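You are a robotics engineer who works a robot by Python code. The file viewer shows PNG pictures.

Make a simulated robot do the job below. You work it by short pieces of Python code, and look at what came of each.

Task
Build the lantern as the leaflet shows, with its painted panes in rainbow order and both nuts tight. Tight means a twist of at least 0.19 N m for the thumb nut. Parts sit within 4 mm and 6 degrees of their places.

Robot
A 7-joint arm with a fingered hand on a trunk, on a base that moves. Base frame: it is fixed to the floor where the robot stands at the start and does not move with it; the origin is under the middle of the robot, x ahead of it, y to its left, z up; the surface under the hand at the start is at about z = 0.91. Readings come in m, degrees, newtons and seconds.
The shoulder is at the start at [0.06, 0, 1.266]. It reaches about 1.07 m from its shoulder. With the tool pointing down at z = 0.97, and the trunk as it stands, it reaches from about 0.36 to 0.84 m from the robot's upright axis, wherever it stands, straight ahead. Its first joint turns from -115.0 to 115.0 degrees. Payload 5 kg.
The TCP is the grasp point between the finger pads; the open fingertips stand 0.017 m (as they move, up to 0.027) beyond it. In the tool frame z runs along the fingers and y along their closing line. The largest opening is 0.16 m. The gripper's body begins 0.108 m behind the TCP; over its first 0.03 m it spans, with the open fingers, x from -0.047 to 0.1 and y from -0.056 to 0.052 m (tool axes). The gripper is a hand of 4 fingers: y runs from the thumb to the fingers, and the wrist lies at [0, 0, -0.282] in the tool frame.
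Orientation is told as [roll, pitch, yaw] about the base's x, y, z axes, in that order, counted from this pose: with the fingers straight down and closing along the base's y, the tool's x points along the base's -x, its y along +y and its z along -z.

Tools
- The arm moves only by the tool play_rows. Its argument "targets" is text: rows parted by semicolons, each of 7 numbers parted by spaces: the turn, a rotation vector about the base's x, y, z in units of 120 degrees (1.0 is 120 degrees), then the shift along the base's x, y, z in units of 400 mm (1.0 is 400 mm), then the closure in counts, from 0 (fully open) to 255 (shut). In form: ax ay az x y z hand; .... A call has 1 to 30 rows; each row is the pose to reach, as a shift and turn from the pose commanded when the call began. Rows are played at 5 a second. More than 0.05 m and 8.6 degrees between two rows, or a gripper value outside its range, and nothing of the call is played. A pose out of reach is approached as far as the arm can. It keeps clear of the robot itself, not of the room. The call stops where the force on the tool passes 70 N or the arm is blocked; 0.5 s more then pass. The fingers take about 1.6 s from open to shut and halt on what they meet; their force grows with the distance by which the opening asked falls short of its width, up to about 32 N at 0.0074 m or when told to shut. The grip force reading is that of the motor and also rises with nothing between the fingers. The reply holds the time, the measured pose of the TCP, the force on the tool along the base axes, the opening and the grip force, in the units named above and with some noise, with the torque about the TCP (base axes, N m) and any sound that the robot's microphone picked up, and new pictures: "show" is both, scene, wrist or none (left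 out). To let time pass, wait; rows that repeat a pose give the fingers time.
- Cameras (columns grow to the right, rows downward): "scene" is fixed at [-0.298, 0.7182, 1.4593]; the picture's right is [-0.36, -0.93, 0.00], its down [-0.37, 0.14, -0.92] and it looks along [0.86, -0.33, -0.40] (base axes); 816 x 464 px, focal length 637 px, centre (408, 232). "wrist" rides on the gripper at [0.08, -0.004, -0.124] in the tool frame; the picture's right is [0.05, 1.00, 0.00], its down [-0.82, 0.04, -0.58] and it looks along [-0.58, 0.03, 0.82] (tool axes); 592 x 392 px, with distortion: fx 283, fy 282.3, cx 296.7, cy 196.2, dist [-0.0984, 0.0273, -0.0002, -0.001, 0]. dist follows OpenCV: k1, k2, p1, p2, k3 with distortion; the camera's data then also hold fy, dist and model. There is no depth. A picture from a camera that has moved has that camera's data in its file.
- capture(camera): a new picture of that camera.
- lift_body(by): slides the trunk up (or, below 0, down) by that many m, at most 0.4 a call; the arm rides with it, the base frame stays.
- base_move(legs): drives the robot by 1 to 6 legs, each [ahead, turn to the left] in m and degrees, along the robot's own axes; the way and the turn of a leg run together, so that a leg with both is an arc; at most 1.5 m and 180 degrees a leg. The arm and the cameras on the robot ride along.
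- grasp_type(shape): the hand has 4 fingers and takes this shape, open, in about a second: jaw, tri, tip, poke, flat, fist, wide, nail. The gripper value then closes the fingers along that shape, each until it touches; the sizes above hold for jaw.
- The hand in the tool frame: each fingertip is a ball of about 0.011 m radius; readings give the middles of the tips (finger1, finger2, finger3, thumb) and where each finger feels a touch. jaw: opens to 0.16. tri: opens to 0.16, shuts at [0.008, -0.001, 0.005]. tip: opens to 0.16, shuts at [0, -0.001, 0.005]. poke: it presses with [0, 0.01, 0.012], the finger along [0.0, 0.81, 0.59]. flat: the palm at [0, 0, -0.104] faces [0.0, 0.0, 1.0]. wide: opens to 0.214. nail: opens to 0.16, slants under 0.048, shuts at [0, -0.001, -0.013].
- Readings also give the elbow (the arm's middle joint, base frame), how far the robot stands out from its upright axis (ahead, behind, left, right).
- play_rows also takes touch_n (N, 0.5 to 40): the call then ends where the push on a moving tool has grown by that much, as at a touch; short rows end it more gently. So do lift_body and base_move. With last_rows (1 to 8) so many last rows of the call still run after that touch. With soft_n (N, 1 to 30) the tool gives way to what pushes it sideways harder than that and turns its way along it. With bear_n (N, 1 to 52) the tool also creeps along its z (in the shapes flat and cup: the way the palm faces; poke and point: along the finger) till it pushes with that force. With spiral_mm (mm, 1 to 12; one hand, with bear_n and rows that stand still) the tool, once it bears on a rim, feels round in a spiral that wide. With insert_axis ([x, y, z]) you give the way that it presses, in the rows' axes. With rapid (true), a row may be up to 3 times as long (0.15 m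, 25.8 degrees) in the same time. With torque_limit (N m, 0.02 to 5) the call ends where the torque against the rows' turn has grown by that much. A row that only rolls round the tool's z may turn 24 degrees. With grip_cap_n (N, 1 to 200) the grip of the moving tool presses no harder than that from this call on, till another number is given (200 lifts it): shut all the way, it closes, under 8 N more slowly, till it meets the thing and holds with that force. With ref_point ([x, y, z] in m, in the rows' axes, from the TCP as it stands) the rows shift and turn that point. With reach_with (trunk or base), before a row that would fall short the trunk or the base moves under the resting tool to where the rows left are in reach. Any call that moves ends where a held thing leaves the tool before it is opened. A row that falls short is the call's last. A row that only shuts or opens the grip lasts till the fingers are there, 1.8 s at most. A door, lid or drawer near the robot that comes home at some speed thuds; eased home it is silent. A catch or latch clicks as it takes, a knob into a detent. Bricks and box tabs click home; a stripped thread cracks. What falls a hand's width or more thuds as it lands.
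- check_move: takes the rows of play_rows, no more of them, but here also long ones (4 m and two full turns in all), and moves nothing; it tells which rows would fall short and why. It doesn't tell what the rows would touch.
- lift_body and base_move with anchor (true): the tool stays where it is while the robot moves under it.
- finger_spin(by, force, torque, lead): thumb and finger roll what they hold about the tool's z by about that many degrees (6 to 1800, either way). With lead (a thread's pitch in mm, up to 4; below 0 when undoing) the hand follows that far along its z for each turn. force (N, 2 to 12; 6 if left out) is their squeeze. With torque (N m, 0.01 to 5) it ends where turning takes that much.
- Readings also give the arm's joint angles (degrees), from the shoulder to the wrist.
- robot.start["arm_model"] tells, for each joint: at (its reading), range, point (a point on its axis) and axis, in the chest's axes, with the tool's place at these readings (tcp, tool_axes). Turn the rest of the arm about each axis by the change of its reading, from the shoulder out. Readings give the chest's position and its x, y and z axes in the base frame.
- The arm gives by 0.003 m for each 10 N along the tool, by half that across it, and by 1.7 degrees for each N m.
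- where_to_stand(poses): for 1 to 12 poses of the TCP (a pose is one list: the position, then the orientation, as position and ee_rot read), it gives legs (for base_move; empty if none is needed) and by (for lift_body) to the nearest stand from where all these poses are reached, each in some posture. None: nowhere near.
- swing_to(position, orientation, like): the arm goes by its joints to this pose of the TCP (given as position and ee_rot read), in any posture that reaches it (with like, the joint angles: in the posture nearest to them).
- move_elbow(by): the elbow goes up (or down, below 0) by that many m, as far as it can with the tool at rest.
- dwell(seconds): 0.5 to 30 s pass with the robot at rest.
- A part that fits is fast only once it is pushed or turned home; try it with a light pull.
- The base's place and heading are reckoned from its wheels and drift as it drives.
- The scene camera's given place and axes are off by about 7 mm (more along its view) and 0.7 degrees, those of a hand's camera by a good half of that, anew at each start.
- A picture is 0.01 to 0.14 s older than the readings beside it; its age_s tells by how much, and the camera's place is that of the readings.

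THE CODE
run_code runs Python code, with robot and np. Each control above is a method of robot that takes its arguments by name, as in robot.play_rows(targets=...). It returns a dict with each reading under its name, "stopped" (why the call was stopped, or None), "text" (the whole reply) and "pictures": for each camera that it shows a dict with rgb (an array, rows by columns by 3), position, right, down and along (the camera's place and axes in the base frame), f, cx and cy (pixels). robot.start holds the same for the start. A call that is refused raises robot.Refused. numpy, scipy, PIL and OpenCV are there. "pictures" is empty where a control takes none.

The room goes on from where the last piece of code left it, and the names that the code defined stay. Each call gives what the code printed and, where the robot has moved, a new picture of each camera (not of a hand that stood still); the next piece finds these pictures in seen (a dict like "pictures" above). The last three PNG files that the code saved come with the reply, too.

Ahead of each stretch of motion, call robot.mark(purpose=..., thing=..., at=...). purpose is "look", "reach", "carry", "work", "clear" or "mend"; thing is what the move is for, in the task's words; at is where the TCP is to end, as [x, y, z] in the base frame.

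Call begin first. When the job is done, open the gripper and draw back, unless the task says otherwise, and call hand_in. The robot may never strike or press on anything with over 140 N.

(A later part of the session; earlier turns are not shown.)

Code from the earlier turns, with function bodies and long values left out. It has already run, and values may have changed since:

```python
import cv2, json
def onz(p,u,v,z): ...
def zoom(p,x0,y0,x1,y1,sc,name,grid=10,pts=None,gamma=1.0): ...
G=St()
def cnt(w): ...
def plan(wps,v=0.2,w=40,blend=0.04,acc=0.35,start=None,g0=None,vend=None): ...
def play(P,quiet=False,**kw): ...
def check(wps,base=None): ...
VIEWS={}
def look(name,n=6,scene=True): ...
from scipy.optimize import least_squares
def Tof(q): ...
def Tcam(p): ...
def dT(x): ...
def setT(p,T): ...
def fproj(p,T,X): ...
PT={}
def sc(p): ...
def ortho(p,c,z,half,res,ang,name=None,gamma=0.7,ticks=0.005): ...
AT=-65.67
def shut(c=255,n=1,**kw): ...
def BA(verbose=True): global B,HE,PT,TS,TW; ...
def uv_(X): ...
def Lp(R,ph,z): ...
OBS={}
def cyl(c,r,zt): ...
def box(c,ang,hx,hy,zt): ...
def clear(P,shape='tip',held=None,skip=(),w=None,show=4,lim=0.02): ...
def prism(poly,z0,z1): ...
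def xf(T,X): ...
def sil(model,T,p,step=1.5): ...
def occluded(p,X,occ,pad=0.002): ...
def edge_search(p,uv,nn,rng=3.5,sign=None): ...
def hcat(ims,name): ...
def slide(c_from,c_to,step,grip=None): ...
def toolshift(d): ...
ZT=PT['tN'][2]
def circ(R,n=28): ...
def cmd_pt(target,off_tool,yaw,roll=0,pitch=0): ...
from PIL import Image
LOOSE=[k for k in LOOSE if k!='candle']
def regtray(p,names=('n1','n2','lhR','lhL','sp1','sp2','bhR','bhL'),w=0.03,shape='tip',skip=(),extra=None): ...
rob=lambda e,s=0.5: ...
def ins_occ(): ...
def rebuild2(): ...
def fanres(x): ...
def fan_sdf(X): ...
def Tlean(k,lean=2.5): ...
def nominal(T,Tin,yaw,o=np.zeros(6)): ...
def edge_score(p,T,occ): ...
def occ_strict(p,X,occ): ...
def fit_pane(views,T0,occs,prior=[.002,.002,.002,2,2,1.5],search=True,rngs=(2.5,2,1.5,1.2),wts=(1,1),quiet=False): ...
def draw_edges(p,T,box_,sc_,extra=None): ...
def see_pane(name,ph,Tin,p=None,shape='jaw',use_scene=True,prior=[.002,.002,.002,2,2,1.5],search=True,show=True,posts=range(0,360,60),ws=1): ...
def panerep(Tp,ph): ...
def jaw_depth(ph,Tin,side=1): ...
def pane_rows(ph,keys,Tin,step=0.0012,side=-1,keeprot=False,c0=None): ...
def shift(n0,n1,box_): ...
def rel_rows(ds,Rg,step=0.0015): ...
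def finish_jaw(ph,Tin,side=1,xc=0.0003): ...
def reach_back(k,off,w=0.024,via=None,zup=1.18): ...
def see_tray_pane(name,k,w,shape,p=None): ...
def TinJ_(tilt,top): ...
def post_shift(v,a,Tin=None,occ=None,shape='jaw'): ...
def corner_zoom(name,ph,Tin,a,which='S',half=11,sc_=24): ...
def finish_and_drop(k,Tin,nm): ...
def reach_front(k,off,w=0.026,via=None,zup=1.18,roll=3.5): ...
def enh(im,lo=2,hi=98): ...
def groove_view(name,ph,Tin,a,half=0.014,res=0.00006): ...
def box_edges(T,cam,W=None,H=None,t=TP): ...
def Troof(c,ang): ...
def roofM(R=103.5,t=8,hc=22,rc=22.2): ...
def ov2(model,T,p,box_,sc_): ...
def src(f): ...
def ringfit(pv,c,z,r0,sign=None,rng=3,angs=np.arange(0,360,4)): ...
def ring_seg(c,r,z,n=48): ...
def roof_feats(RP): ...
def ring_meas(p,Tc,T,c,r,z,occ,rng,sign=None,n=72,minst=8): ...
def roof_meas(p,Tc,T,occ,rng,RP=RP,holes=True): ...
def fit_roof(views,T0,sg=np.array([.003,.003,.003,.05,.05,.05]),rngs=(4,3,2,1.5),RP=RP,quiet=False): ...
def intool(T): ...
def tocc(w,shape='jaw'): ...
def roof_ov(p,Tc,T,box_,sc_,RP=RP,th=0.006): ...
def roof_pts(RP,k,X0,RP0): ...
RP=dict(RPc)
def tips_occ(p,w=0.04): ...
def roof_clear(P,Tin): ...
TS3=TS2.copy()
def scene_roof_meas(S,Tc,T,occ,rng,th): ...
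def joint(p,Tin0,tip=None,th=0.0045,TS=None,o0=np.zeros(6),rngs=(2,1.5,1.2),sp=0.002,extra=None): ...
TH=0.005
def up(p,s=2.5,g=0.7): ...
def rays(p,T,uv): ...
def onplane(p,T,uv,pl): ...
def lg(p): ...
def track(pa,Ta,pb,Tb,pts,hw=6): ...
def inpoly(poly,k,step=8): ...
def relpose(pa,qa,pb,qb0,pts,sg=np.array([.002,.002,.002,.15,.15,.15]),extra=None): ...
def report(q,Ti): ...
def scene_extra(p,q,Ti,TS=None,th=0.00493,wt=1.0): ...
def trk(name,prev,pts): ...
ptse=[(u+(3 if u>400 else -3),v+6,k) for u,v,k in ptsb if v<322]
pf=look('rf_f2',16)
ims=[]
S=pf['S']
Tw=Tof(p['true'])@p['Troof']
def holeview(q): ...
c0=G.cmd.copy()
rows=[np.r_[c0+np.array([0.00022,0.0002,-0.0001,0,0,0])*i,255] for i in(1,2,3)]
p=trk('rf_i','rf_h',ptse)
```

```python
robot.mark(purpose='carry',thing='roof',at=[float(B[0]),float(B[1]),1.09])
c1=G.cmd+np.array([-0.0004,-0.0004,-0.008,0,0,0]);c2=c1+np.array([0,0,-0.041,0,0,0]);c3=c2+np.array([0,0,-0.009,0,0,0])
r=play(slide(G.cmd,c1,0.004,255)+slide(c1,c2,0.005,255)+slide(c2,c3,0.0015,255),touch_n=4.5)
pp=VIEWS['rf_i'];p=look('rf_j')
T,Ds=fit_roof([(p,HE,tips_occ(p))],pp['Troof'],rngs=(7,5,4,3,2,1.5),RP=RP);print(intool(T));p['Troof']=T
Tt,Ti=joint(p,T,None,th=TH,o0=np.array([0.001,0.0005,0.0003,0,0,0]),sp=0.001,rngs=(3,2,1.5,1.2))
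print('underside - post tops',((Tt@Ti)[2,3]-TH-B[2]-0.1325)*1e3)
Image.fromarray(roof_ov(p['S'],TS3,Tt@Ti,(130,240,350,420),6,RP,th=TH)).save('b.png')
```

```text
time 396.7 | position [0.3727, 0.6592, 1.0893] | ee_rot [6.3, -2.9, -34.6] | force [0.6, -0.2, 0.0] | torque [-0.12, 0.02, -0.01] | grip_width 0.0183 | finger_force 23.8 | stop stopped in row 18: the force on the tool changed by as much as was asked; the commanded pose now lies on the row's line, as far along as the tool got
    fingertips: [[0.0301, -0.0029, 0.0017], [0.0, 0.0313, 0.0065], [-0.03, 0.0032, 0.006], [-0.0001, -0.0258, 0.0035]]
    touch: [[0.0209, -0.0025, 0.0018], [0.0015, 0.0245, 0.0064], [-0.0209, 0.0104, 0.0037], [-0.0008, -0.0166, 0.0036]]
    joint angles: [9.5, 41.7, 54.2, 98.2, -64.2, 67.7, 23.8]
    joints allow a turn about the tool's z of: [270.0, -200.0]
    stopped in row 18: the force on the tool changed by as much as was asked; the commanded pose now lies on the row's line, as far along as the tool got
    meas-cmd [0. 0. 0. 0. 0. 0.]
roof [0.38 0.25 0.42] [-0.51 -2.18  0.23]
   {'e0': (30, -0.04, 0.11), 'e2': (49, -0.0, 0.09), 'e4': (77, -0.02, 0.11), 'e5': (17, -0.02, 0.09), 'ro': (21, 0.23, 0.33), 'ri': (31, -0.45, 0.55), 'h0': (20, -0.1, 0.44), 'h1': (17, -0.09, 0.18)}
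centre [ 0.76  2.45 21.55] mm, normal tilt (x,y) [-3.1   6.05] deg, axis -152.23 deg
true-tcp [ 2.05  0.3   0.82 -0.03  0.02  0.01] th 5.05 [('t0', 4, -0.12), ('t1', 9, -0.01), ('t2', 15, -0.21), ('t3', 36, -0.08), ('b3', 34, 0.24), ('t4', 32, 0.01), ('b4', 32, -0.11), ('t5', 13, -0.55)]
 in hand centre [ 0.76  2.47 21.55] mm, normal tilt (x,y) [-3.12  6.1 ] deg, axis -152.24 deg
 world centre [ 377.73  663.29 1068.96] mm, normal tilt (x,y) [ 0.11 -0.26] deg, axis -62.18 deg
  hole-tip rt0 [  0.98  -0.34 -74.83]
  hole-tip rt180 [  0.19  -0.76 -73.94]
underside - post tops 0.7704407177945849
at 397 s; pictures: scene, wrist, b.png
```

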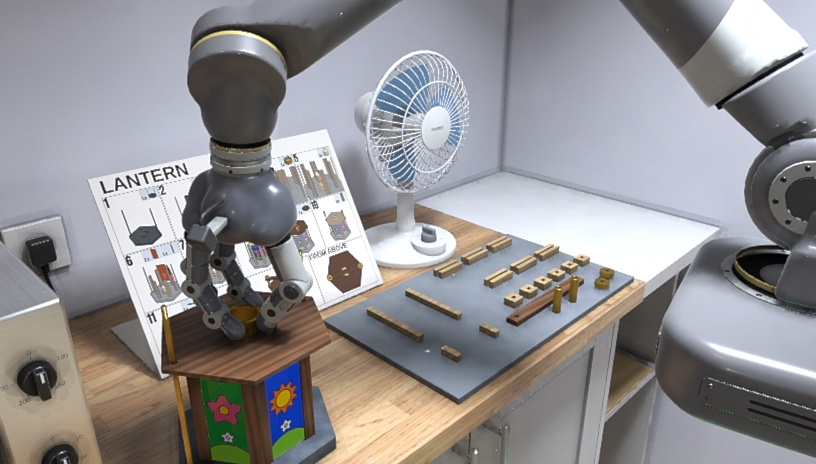

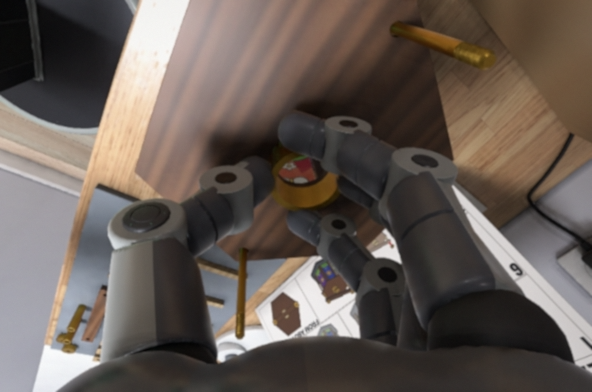

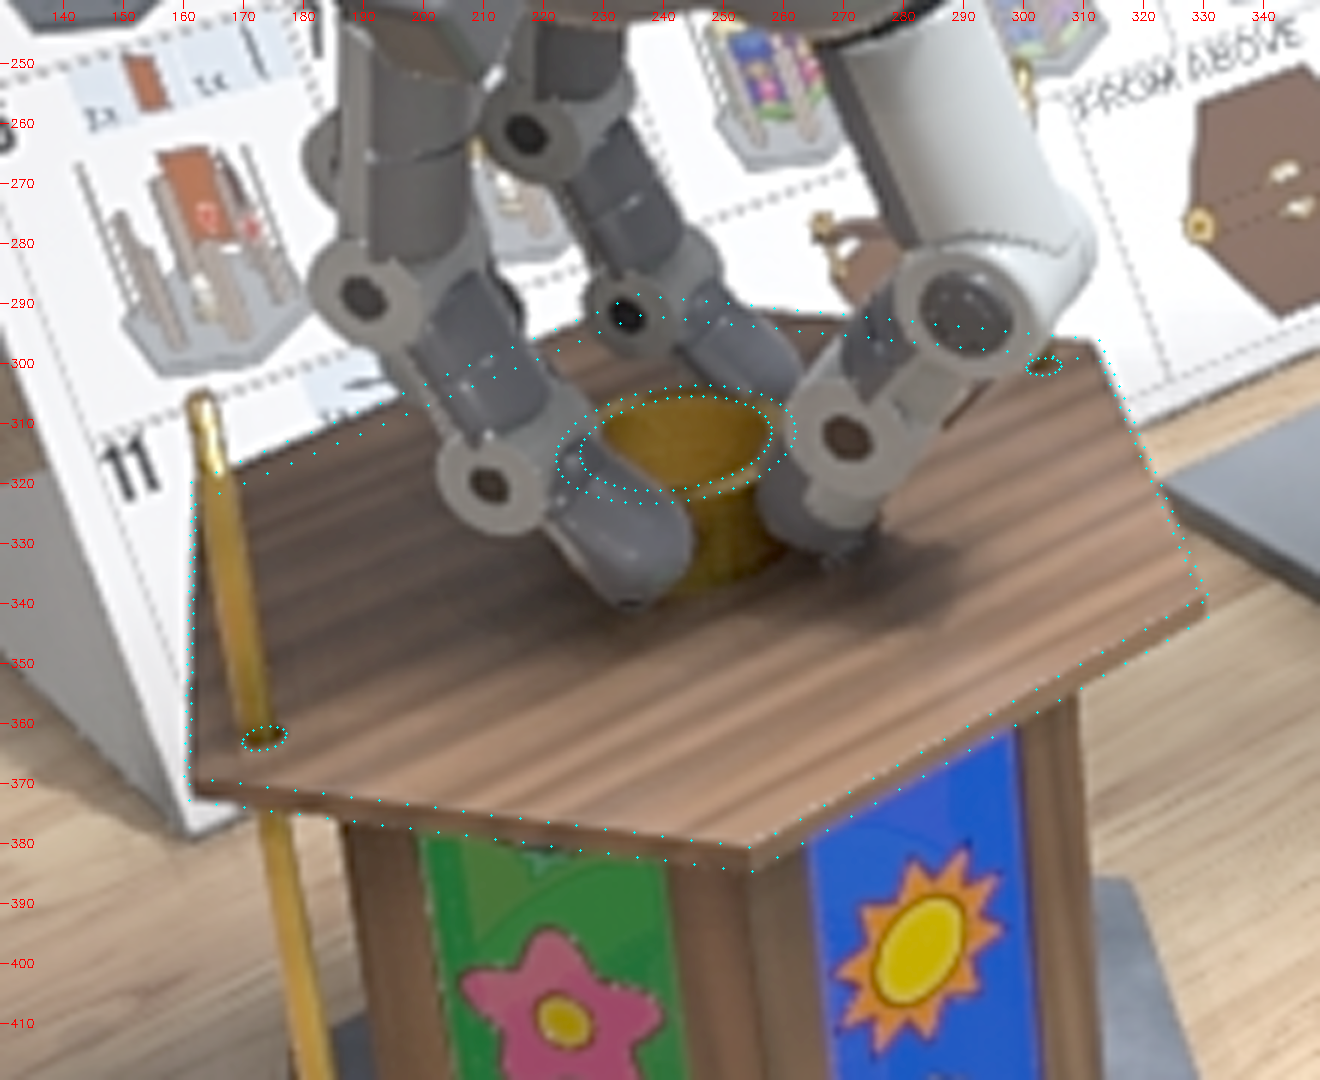

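```python
LOOSE.remove('lid');ZR=1.069
def rebuild3():
    rebuild2()
    OBS['roof']=cyl(B[:3],0.1,ZR);OBS['chim']=cyl(B[:3],0.0225,ZR+0.021)
    for ph in(0,180): OBS['rod%d'%ph]=cyl(Lp(B[6],ph,0),0.003,B[7]+0.0015)
    OBS['bar']=box((PT['bhL']+PT['bhR'])/2,AT,0.103,0.011,0.934)
rebuild3()
robot.mark(purpose='clear',thing='roof',at=[float(G.cmd[0]),float(G.cmd[1]),1.175])
r=play([np.r_[G.cmd,cnt(0.061)]],quiet=True);print(r['grip_width'],r['fingertips'],r['force'])
robot.mark(purpose='reach',thing='spacer',at=[float(PT['sp1'][0]),float(PT['sp1'][1]),0.96])
ys=-65.7
W=[np.r_[G.cmd[:2],1.185,G.cmd[3:],cnt(0.065)],np.r_[0.44,0.45,1.19,0,0,-50,cnt(0.11)],np.r_[PT['sp1'][:2],1.10,0,0,ys,cnt(0.15)],np.r_[PT['sp1'][:2]-[0.002,-0.001],1.025,0,0,ys,0]]
P=plan(W,v=0.22,w=40,blend=[0.02,0.08,0.04]);clear(P,'jaw',show=8,lim=0.03);check(W)
r=play(P)
r=robot.grasp_type(shape='tip');G.last=r;G.grip=0
p=look('s1_h')
wv=regtray(p,w=0.16,shape='tip',skip=('lhL','lhR'))
Image.fromarray(up(p)).save('w.png')
```

```text
0.0766 [[0.0303, 0.0422, 0.0056], [0.0, 0.0415, 0.0053], [-0.0304, 0.0419, 0.0066], [-0.0002, -0.0612, 0.0032]] [1.6, 1.3, 4.7]
clear(19 rows): ['f2-chim 3.0@0', 'thumb-roof 6.3@0', 'f1-roof 13.2@0', 'f3-chim 13.3@0', 'f1-chim 13.9@0', 'f2-roof 14.7@0', 'thumb-chim 14.8@0', 'thumb-p300 15.3@0']
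every row is in reach
fingertips at the last pose, as now bent (base frame): [[0.515, 0.198, 1.02], [0.527, 0.171, 1.02], [0.54, 0.144, 1.02], [0.442, 0.133, 1.022]]
time 403.3 | position [0.491, 0.1557, 1.0272] | ee_rot [-0.2, 0.3, -66.0] | force [0.3, -0.7, 0.1] | torque [0.03, 0.01, 0.02] | grip_width 0.1596 | finger_force 0.0 | stop None
    fingertips: [[0.0303, 0.0898, 0.0064], [0.0, 0.0902, 0.006], [-0.0294, 0.0902, 0.0062], [0.0005, -0.0926, 0.004]]
    joint angles: [79.1, 23.0, 50.9, 133.8, -41.7, 41.3, -2.7]
    joints allow a turn about the tool's z of: [330.0, -190.0]
    meas-cmd [ 1.87  1.72  2.2  -0.2   0.3  -0.3 ]
reg [ 1.07 -0.84 -0.  ] [ 0.04  0.01 -0.1 ] {'n1': (0.2, -0.1), 'n2': (-0.2, -0.1), 'sp1': (0.3, 0.1), 'sp2': (0.1, -0.0), 'bhR': (-0.1, 0.6), 'bhL': (-0.4, -0.1)}
o [0.77 2.45 2.61 0.06 0.21 0.  ]
at 404 s; pictures: scene, wrist, w.png
```

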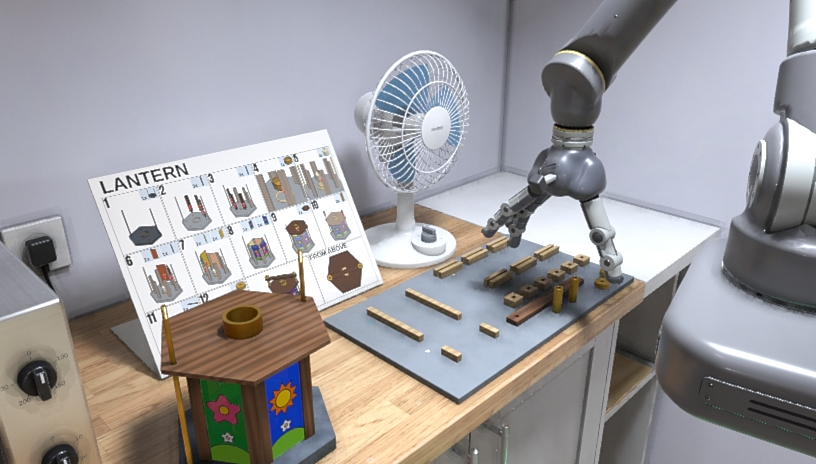

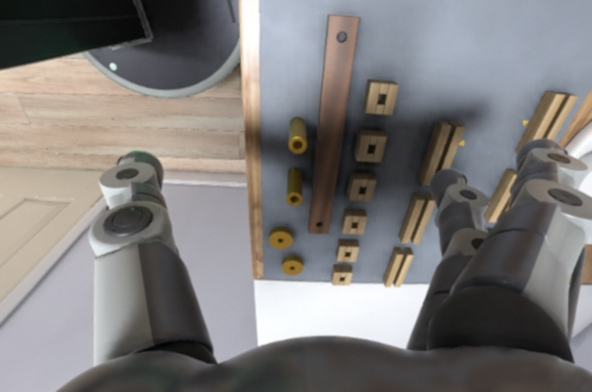

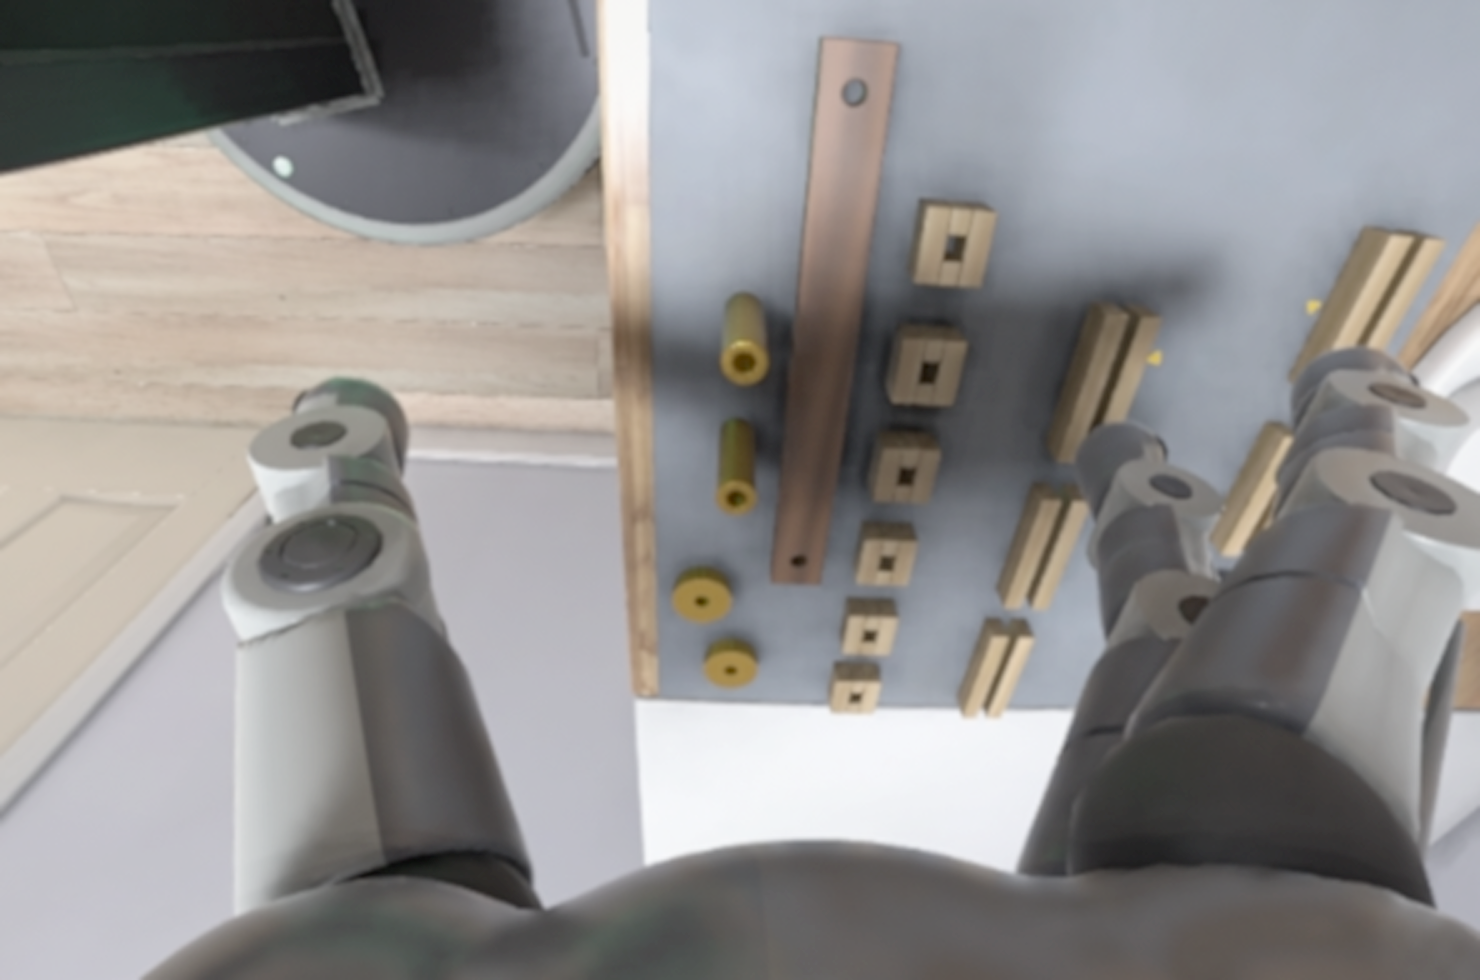

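```python
p=VIEWS['s1_h'];wv=setT(p,Tof(p['true'])@HE)
def Tat(c,ang=0): return Troof(np.array(c,float),ang)
SPM=lambda r,h:[prism(circ(r,24),-h,0)]
a=zoom(p,262,105,335,285,8,None,10,gamma=0.7)
def dots(a,p,X,x0,y0,sc_,col=(0,255,255)):
    for u,v in fproj(p,Tcam(p),X): cv2.circle(a,(int((u-x0+.5)*sc_),int((v-y0+.5)*sc_)),1,col,-1)
for k in('sp1','sp2'):
    print(k,ringfit(wv,PT[k],PT[k][2],0.007,angs=np.arange(0,360,8)),ringfit(wv,PT[k],PT[k][2],0.0036,rng=1.5,angs=np.arange(0,360,8)),PT[k])
    dots(a,wv,ring_seg(PT[k],0.007,PT[k][2],24)[0],262,105,8);dots(a,wv,ring_seg(PT[k],0.007,ZT,24)[0],262,105,8,(255,0,0))
for k in('n1','n2'):
    print(k,ringfit(wv,PT[k],PT[k][2],0.013,angs=np.arange(0,360,8)),PT[k])
    dots(a,wv,ring_seg(PT[k],0.013,PT[k][2],32)[0],262,105,8);dots(a,wv,ring_seg(PT[k],0.013,ZT,32)[0],262,105,8,(255,0,0))
Sx=sc(p['S'])
b=zoom(Sx,495,258,625,332,10,None,10,gamma=0.7)
for k,r_ in(('sp1',0.007),('sp2',0.007),('n1',0.013),('n2',0.013)):
    dots(b,Sx,ring_seg(PT[k],r_,PT[k][2],16)[0],495,258,10);dots(b,Sx,ring_seg(PT[k],r_,ZT,16)[0],495,258,10,(255,0,0))
hcat([a,b],'a.png')
for u,v in((328.3,15.2),(359.6,16.6),(308.8,232.6),(328,233.2)): print(uv_(onz(wv,u,v,0.9332)))
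print(uv_(PT['bhL']),uv_(PT['bhR']),uv_(PT['sp1']),uv_(PT['sp2']),uv_(PT['n1']),uv_(PT['n2']))
```

```text
sp1 (array([0.49100409, 0.15296815, 0.00705169]), np.int64(45), np.float64(0.10476293321300643)) (array([0.49080119, 0.1530314 , 0.00341509]), np.int64(45), np.float64(0.040951975729247844)) [0.49113101 0.15298156 0.96742645]
sp2 (array([0.511493  , 0.1074398 , 0.00691455]), np.int64(45), np.float64(0.05199747548367481)) (array([0.51171154, 0.10723625, 0.00325463]), np.int64(45), np.float64(0.03579576302592492)) [0.51154505 0.10737544 0.96736158]
n1 (array([0.53362638, 0.03117478, 0.01296415]), np.int64(45), np.float64(0.05210151768749935)) [0.53365826 0.03090235 0.93564512]
n2 (array([ 0.56541591, -0.00343021,  0.01286208]), np.int64(45), np.float64(0.08980198077606673)) [ 0.56535177 -0.00373642  0.93569307]
[0.023 0.528 0.933]
[0.024 0.55  0.933]
[-0.181  0.53   0.933]
[-0.181  0.551  0.933]
[0.009 0.539 0.933] [-0.169  0.54   0.933] [-0.063  0.511  0.967] [-0.113  0.51   0.967] [-0.192  0.499  0.936] [-0.236  0.514  0.936]
at 404 s; pictures: a.png
```

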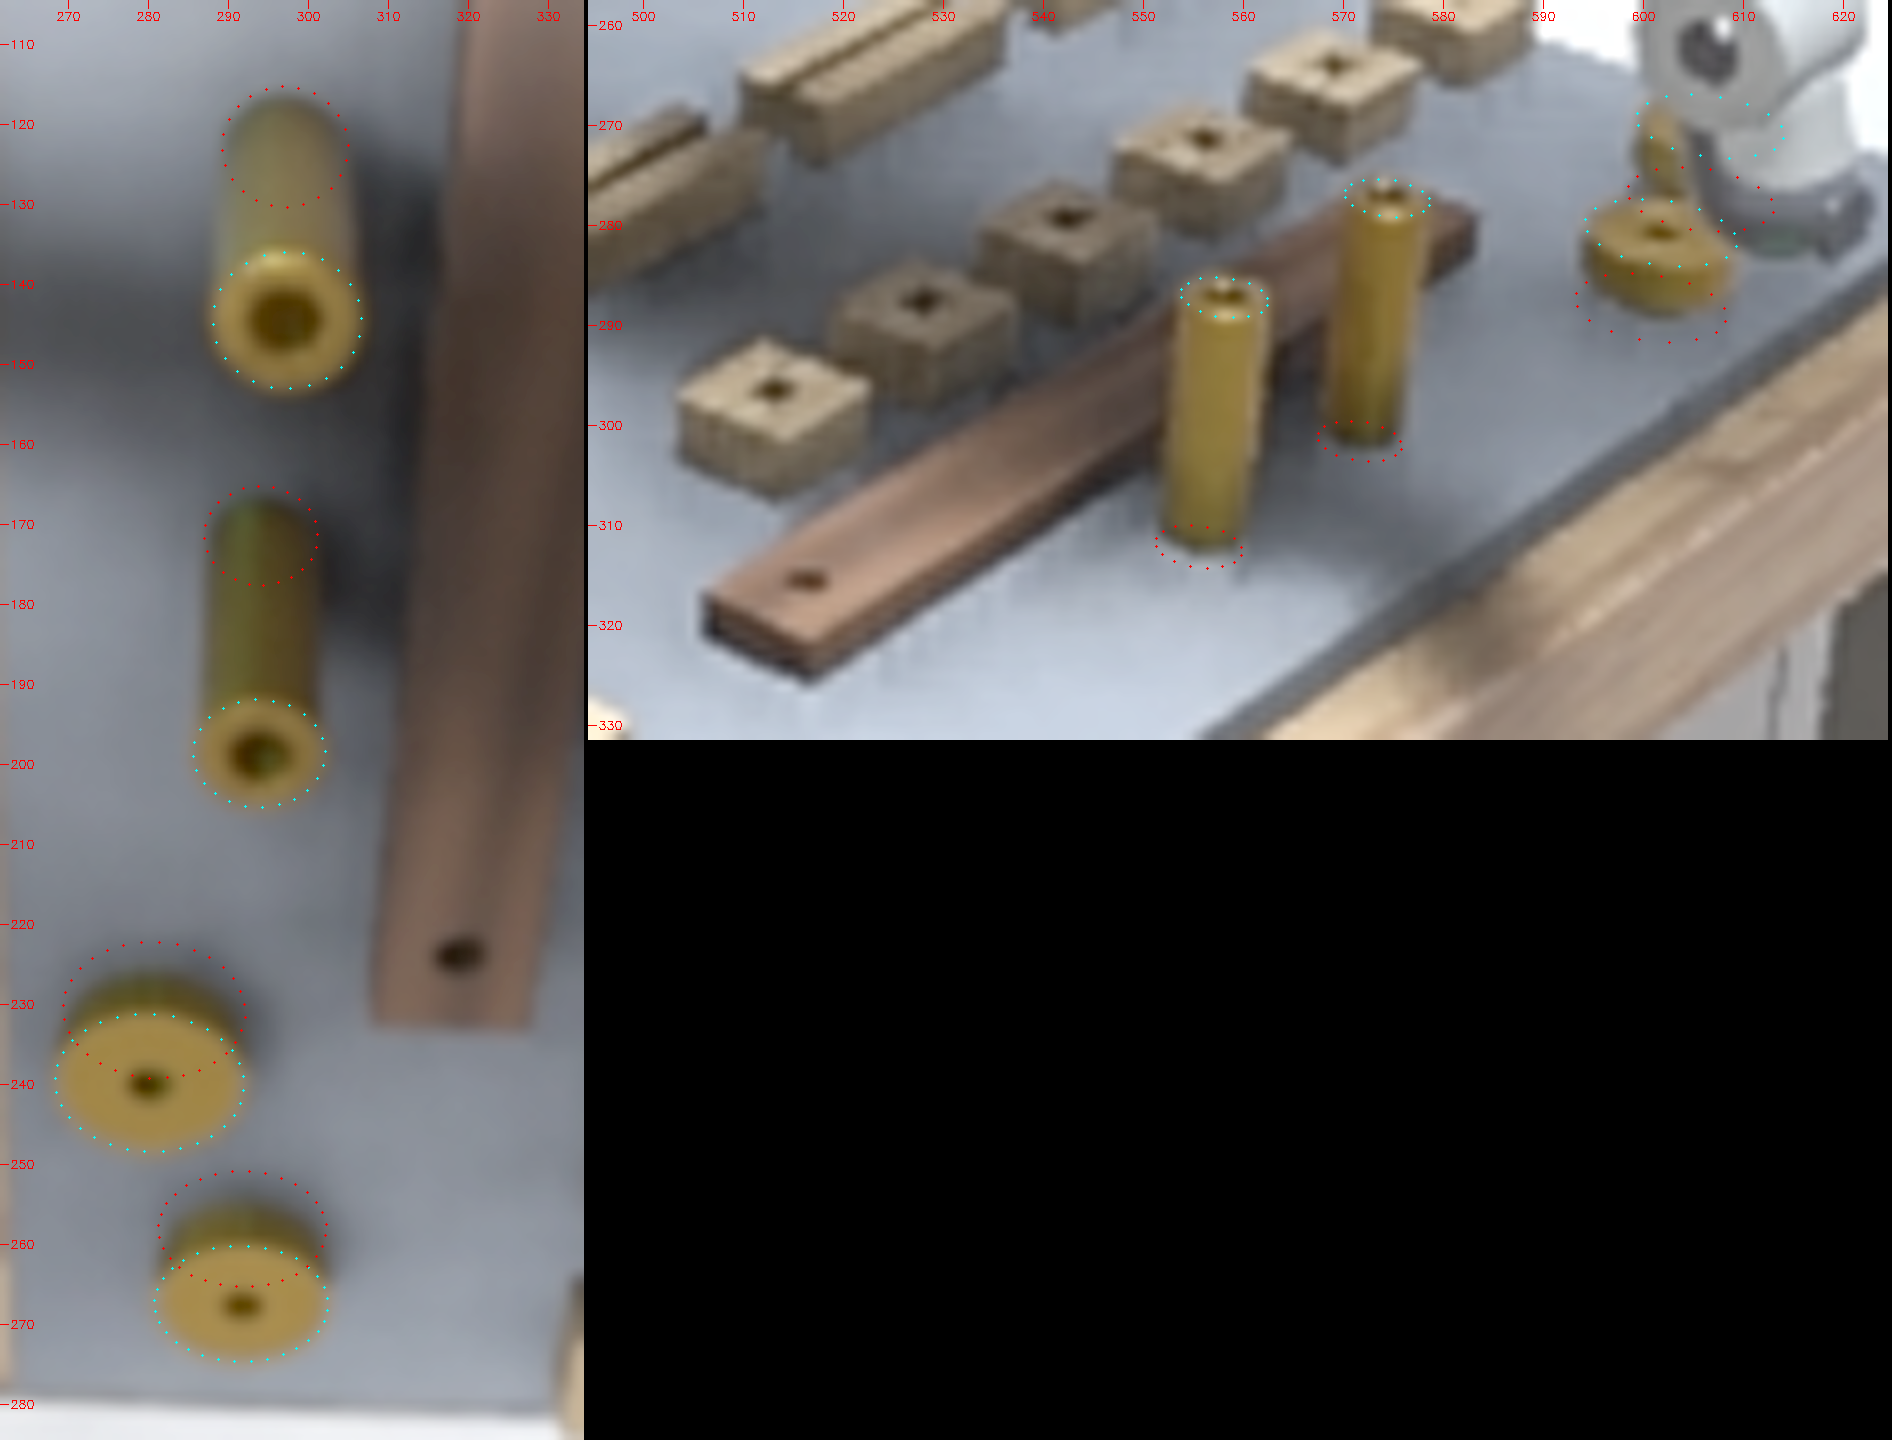

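```python
print(VIEWS['p6_g']['cmd'],VIEWS['p6_g']['tips'],[ (kw.get('grip_cap_n')) for Q,kw,r in G.log if 'grip_cap_n' in kw])
PIN=[0,-0.001,0.005]
c=cmd_pt([PT['sp1'][0],PT['sp1'][1],0.9545],PIN,ys,roll=4.0)
W=[np.r_[c[:2],0.985,c[3:],cnt(0.05)],np.r_[c,cnt(0.034)]]
P=plan(W,v=0.07,w=20,acc=0.15,blend=0.01);clear(P,'tip',show=6,lim=0.02);print(len(P))
r=play(P)
p=look('s1_at')
wv=regtray(p,w=0.034,shape='tip',skip=('lhL','lhR'))
def sp_tool(p,k):
    wv=setT(p,Tof(p['true'])@HE);x,n,e=ringfit(wv,PT[k],PT[k][2],0.007,angs=np.arange(0,360,8))
    Y=xf(np.linalg.inv(Tof(p['true'])),np.array([[x[0],x[1],PT[k][2]],[x[0],x[1],0.9545]]));t=p['tips'];mid=(t[1]+t[3])/2
    print('ring',x.round(4),n,'top/pinch point in tool',(Y*1e3).round(2).tolist(),'tips mid',(mid*1e3).round(2));return Y[1],mid
Y,mid=sp_tool(p,'sp1')
zoom(p,230,110,370,260,7,'a.png',10,gamma=0.7)
```

```text
[ 6.23626492e-01  1.37131794e-02  1.05956272e+00  6.00000000e+00
  0.00000000e+00 -3.86700000e+01] [[ 0.0301  0.1101 -0.003 ]
 [-0.0003  0.0144  0.0056]
 [-0.0303  0.1118 -0.0038]
 [-0.0008 -0.0141  0.0041]] [20, 20, 20, 18, 10, 12, 7, 6, 18, 20, 18, 18, 18, 18, 18, 18, 18, 24]
clear(8 rows): ['f2-bar 7.9@7', 'f2-sp1 9.9@7', 'thumb-sp1 12.3@7', 'thumb-counter 18.3@7']
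8
time 406.3 | position [0.4927, 0.1497, 0.958] | ee_rot [3.8, 0.1, -65.9] | force [-0.4, 0.9, 0.6] | torque [0.0, -0.02, 0.04] | grip_width 0.057 | finger_force 0.0 | stop None
    fingertips: [[0.0299, 0.1249, -0.0154], [0.0001, 0.0307, 0.0059], [-0.0307, 0.1241, -0.0144], [0.0002, -0.0488, 0.0041]]
    joint angles: [68.7, 29.7, 37.0, 136.9, -53.9, 25.2, 15.0]
    joints allow a turn about the tool's z of: [280.0, -200.0]
    meas-cmd [ 1.75 -1.1   1.05 -0.14  0.31 -0.2 ]
reg [ 1.38 -0.33  0.58] [ 0.09 -0.1  -0.49] {'sp1': (1.3, 0.1), 'sp2': (0.1, -0.2), 'bhR': (-0.2, 1.4), 'bhL': (-0.7, -0.1)}
o [ 0.92  0.05  0.45 -0.23  0.18  0.28]
ring [0.4908 0.1525 0.0072] 44 top/pinch point in tool [[2.0, 0.36, -10.02], [2.01, -0.48, 2.88]] tips mid [ 0.15 -9.05  5.  ]
at 407 s; pictures: scene, wrist, a.png
```

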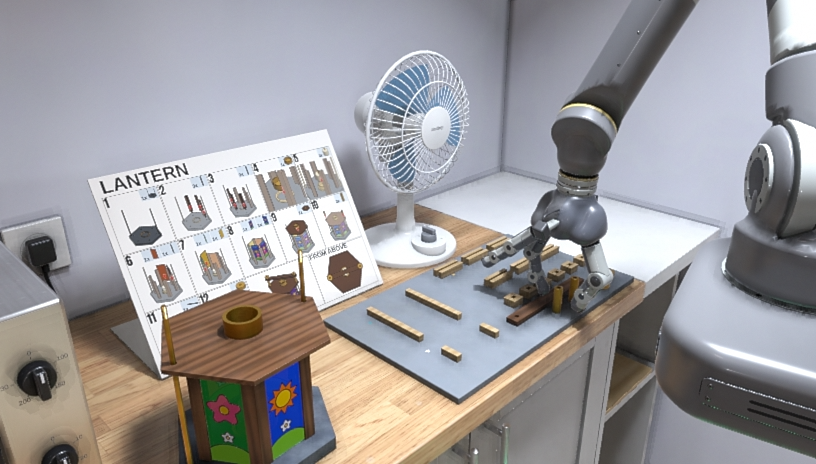

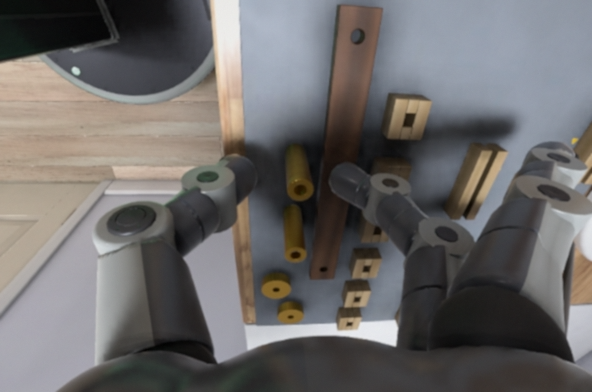

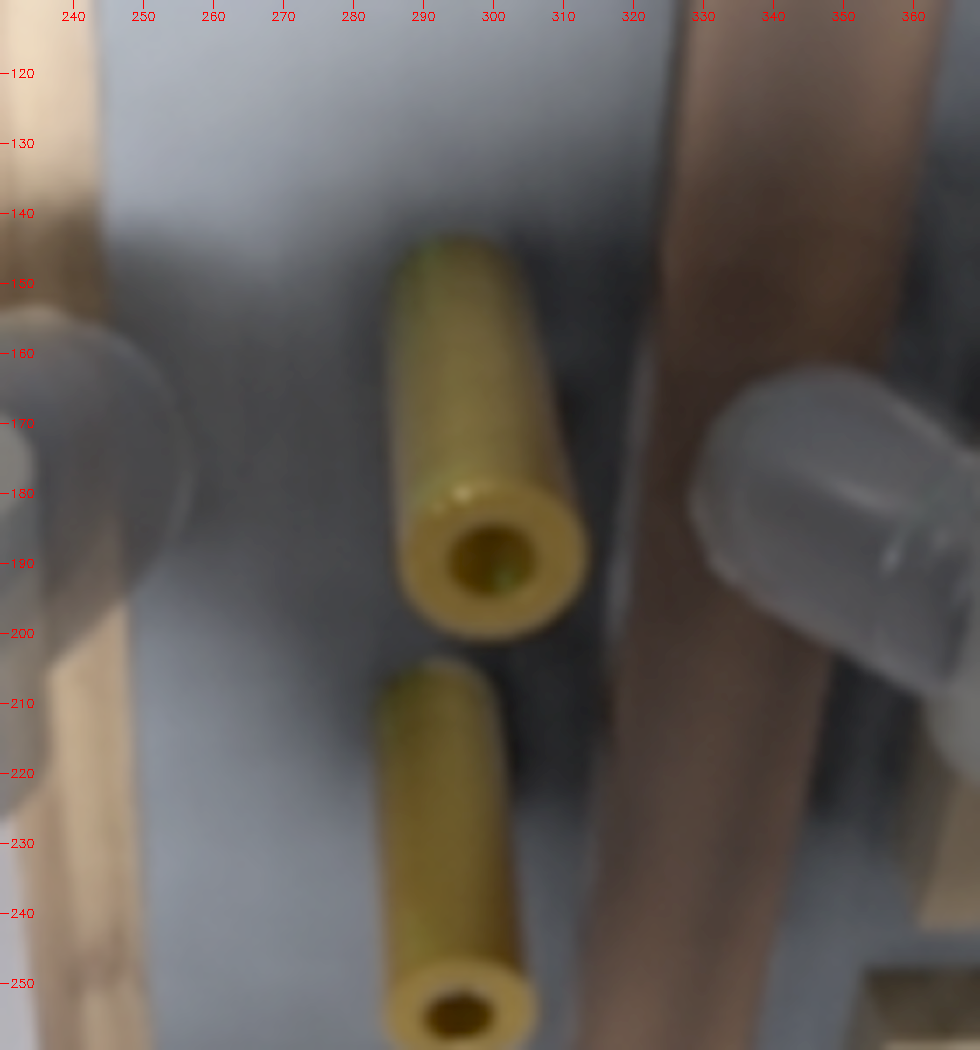

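```python
p=look('s1_at')
def spfit(p,T0,occ=None,h=0.0445,sg=np.array([.003,.003,.003,.1,.1]),views2=None,rngs=(4,3,2,1.5),quiet=False,top=True):
    """spacer pose in tool frame; origin at top centre, z up along the axis"""
    x=np.zeros(5);M=SPM(7.0,h*1e3);D6=lambda x:dT(np.r_[x,0])
    V=[(p,HE,occ)]+(views2 or [])
    for rng in rngs:
        T=T0@D6(x);Ds=[]
        for q,Tc,oc in V:
            pv=setT(q,Tc);s_=sil(M,T,pv,1.5);ok=np.ones(len(s_),bool) if oc is None else ~occluded(pv,xf(T,s_[:,:3]),oc,0.001)
            s_=s_[ok];o,st=edge_search(pv,s_[:,3:5],s_[:,5:7],rng,[-0.5,-0.3,0.8]);k=st>6
            Ds.append((q,Tc,(s_[k,:3],s_[k,3:5]+o[k,None]*s_[k,5:7],s_[k,5:7],np.minimum(st[k]/25,1))))
        if top:
            m=ring_meas(p,HE,T,(0,0),0.0034,0,occ,min(rng,2.5),sign=np.ones(3)/1.73,n=32)
            if m is not None: Ds.append((p,HE,m))
        res=lambda x:np.concatenate([x/sg]+[rob(((fproj(q,Tc,xf(T0@D6(x),m[0]))-m[1])*m[2]).sum(1))*m[3]/0.7 for q,Tc,m in Ds])
        s=least_squares(res,x,x_scale=sg);x=s.x
    T=T0@D6(x)
    if not quiet: print('sp',(x[:3]*1e3).round(2),np.degrees(x[3:]).round(2),[(len(m[0]),round(float(np.median(((fproj(q,Tc,xf(T,m[0]))-m[1])*m[2]).sum(1))),2),round(float(np.median(np.abs(((fproj(q,Tc,xf(T,m[0]))-m[1])*m[2]).sum(1)))),2)) for q,Tc,m in Ds if len(m[0])])
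    return T
def sp_say(T,h=0.0445):
    n=T[:3,2];t=(0.005-T[2,3])/n[2]
    print(' top',(T[:3,3]*1e3).round(2),'at pinch',((T[:3,3]+n*t)*1e3).round(2),'bottom',((T[:3,3]-n*h)*1e3).round(2),'tilt',np.degrees(n[:2]).round(2))
T0=np.linalg.inv(Tof(p['tcp']))@Tat(PT['sp1'])
T=spfit(p,T0,sg=np.array([.003,.003,.0015,.003,.003]));sp_say(T)
def sp_ov(p,Tc,T,bx,sc_,h=0.0445):
    a=zoom(p,*bx,sc_,None,10,gamma=0.65);pv=setT(p,Tc)
    for u,v in sil(SPM(7,h*1e3),T,pv,3)[:,3:5]: cv2.circle(a,(int((u-bx[0]+.5)*sc_),int((v-bx[1]+.5)*sc_)),1,(0,255,255),-1)
    dots(a,pv,xf(T,ring_seg((0,0),0.0034,0,16)[0]),bx[0],bx[1],sc_);return a
a=sp_ov(p,HE,T,(230,110,370,240),8)
dots(a,setT(p,HE),np.array([[0,y,0.005] for y in(-0.018,-0.001,0.016)]),230,110,8,(255,0,0))
Image.fromarray(a).save('a.png')
```

```text
sp [ 0.76 -1.97 -0.11] [ 0.   -0.02] [(75, 0.25, 0.25), (32, 0.02, 0.05)]
 top [ 1.54  0.41 -9.3 ] at pinch [ 1.51 -0.54  5.  ] bottom [ 1.46 -2.53 35.1 ] tilt [0.11 3.78]
at 407 s; pictures: a.png
```

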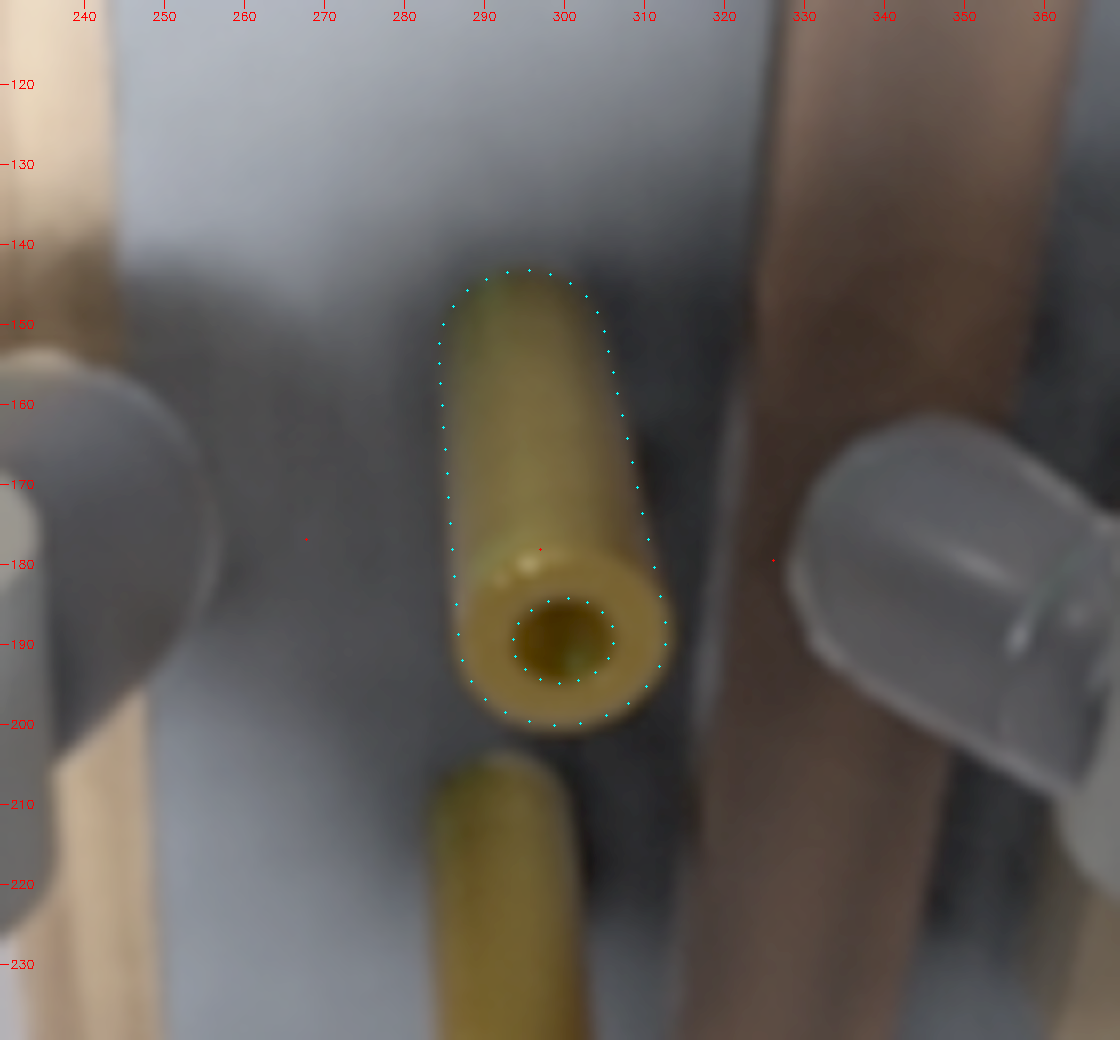

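```python
c=toolshift([0.0011,0,0])
r=play([np.r_[c,cnt(0.028)],np.r_[c,cnt(0.024)]])
p=look('s1_at2',scene=False)
T=spfit(p,T@dT([0,0,0,0,0,0]),sg=np.array([.003,.003,.0005,.003,.003]));sp_say(T)
a=sp_ov(p,HE,T,(230,110,370,240),8)
dots(a,setT(p,HE),np.array([[0,y,0.005] for y in(-0.013,-0.001,0.011)]),230,110,8,(255,0,0))
Image.fromarray(a).save('a.png')
```

```text
time 407.8 | position [0.4916, 0.152, 0.9569] | ee_rot [3.7, 0.0, -65.8] | force [-0.6, 0.6, 0.0] | torque [0.03, 0.02, 0.03] | grip_width 0.0224 | finger_force 0.1 | stop None
    fingertips: [[0.03, 0.1242, -0.0142], [-0.0001, 0.0212, 0.0062], [-0.0303, 0.1235, -0.0142], [-0.0001, -0.0248, 0.004]]
    joint angles: [68.3, 29.6, 36.9, 136.9, -53.9, 25.1, 15.3]
    joints allow a turn about the tool's z of: [280.0, -200.0]
    meas-cmd [ 1.1   0.2  -0.05 -0.24  0.21 -0.1 ]
sp [ 0.43 -1.6  -0.03] [ 0.   -0.01] [(75, 0.34, 0.34), (32, 0.08, 0.08)]
 top [-0.1   0.15 -9.29] at pinch [-0.13 -0.79  5.  ] bottom [-0.18 -2.78 35.11] tilt [0.11 3.77]
at 408 s; pictures: scene, wrist, a.png
```

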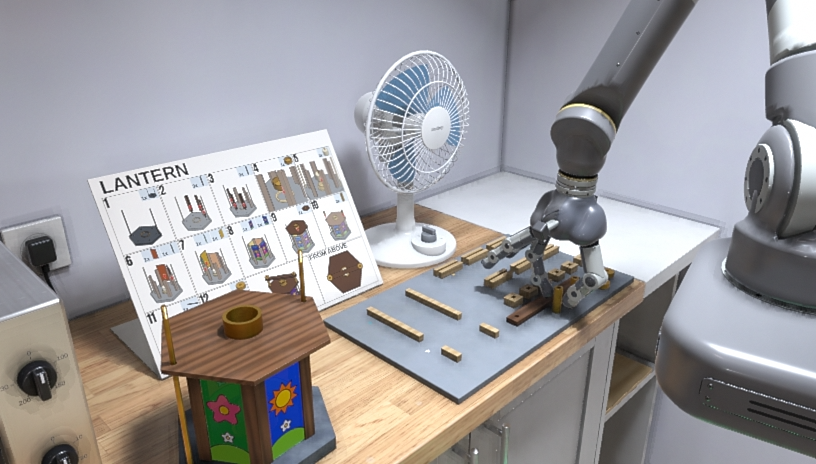

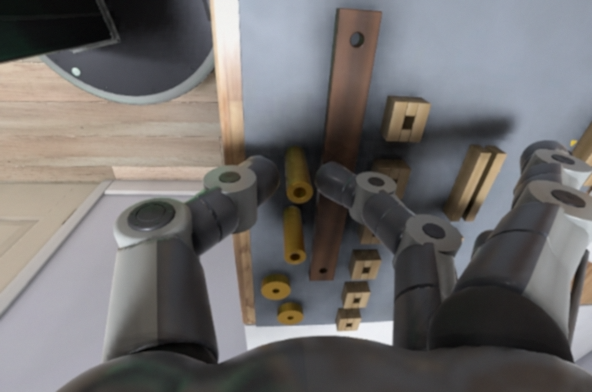

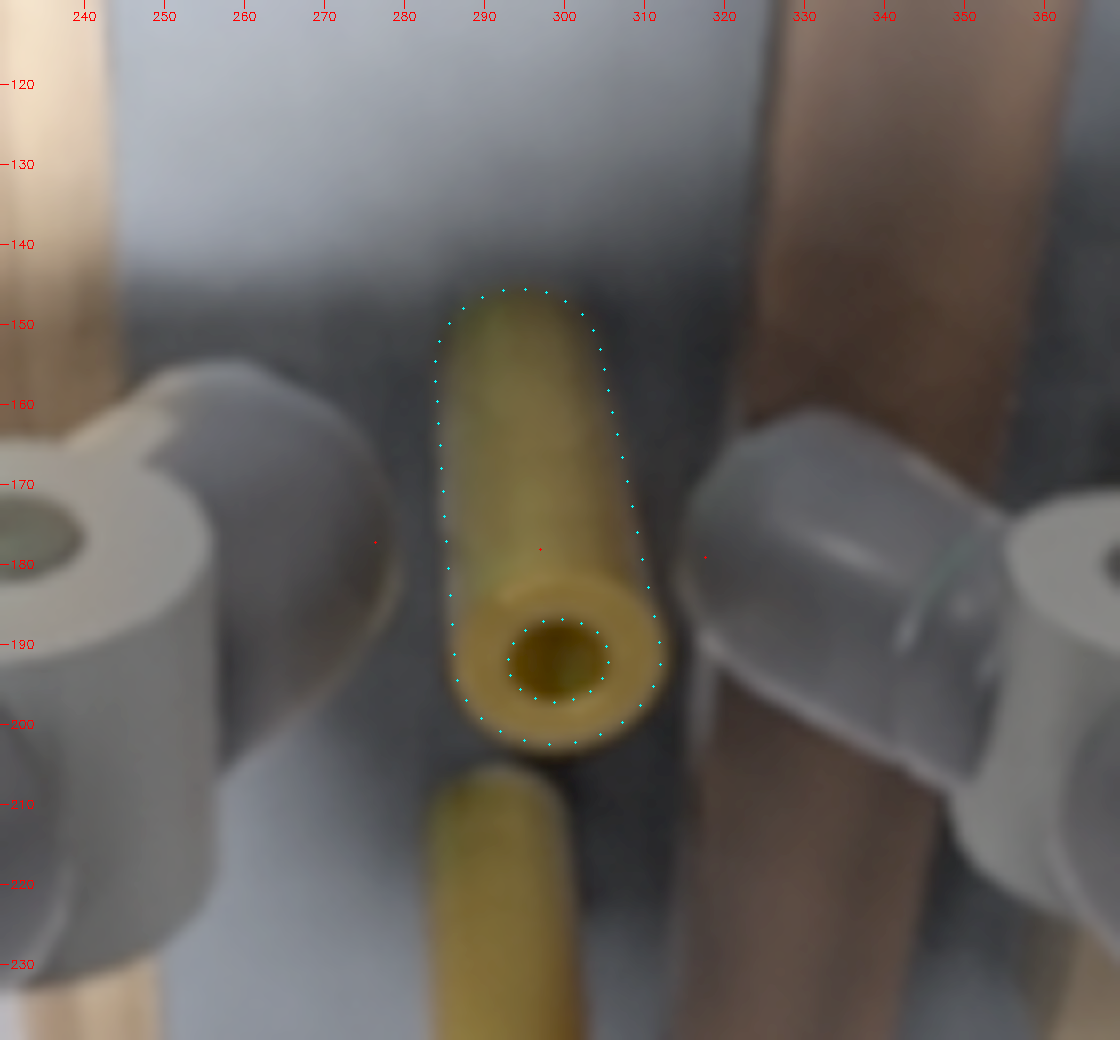

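```python
r=shut(255,n=2,grip_cap_n=10)
p=look('s1_g',scene=False)
T=spfit(p,T,occ=tips_occ_tip(p) if 'tips_occ_tip' in globals() else tocc(0.012,'tip'),sg=np.array([.003,.003,.0005,.05,.05]));sp_say(T);p['Tsp']=T
Image.fromarray(sp_ov(p,HE,T,(230,110,370,240),8)).save('a.png')
```

```text
time 409.1 | position [0.4915, 0.152, 0.9567] | ee_rot [3.7, 0.0, -65.8] | force [-0.3, 0.6, -0.4] | torque [0.0, -0.01, -0.02] | grip_width 0.0101 | finger_force 9.8 | stop None
    mean force: [-0.1, -0.04, 0.23]
    fingertips: [[0.0299, 0.1164, -0.0087], [-0.0001, 0.0141, 0.0064], [-0.0302, 0.1161, -0.0085], [-0.0001, -0.0177, 0.0043]]
    touch: [-, [0.0014, 0.0064, 0.0051], -, [-0.0001, -0.0076, 0.0051]]
    joint angles: [68.3, 29.6, 36.9, 136.9, -54.0, 25.1, 15.3]
    joints allow a turn about the tool's z of: [280.0, -200.0]
    meas-cmd [ 1.    0.2  -0.25 -0.24  0.21 -0.1 ]
sp [1.04 0.   0.04] [-0.24  0.42] [(49, -0.0, 0.14), (32, -0.01, 0.04)]
 top [-0.52  1.1  -9.28] at pinch [-0.56  0.04  5.  ] bottom [-0.64 -2.19 35.1 ] tilt [0.15 4.24]
at 409 s; pictures: scene, wrist, a.png
```

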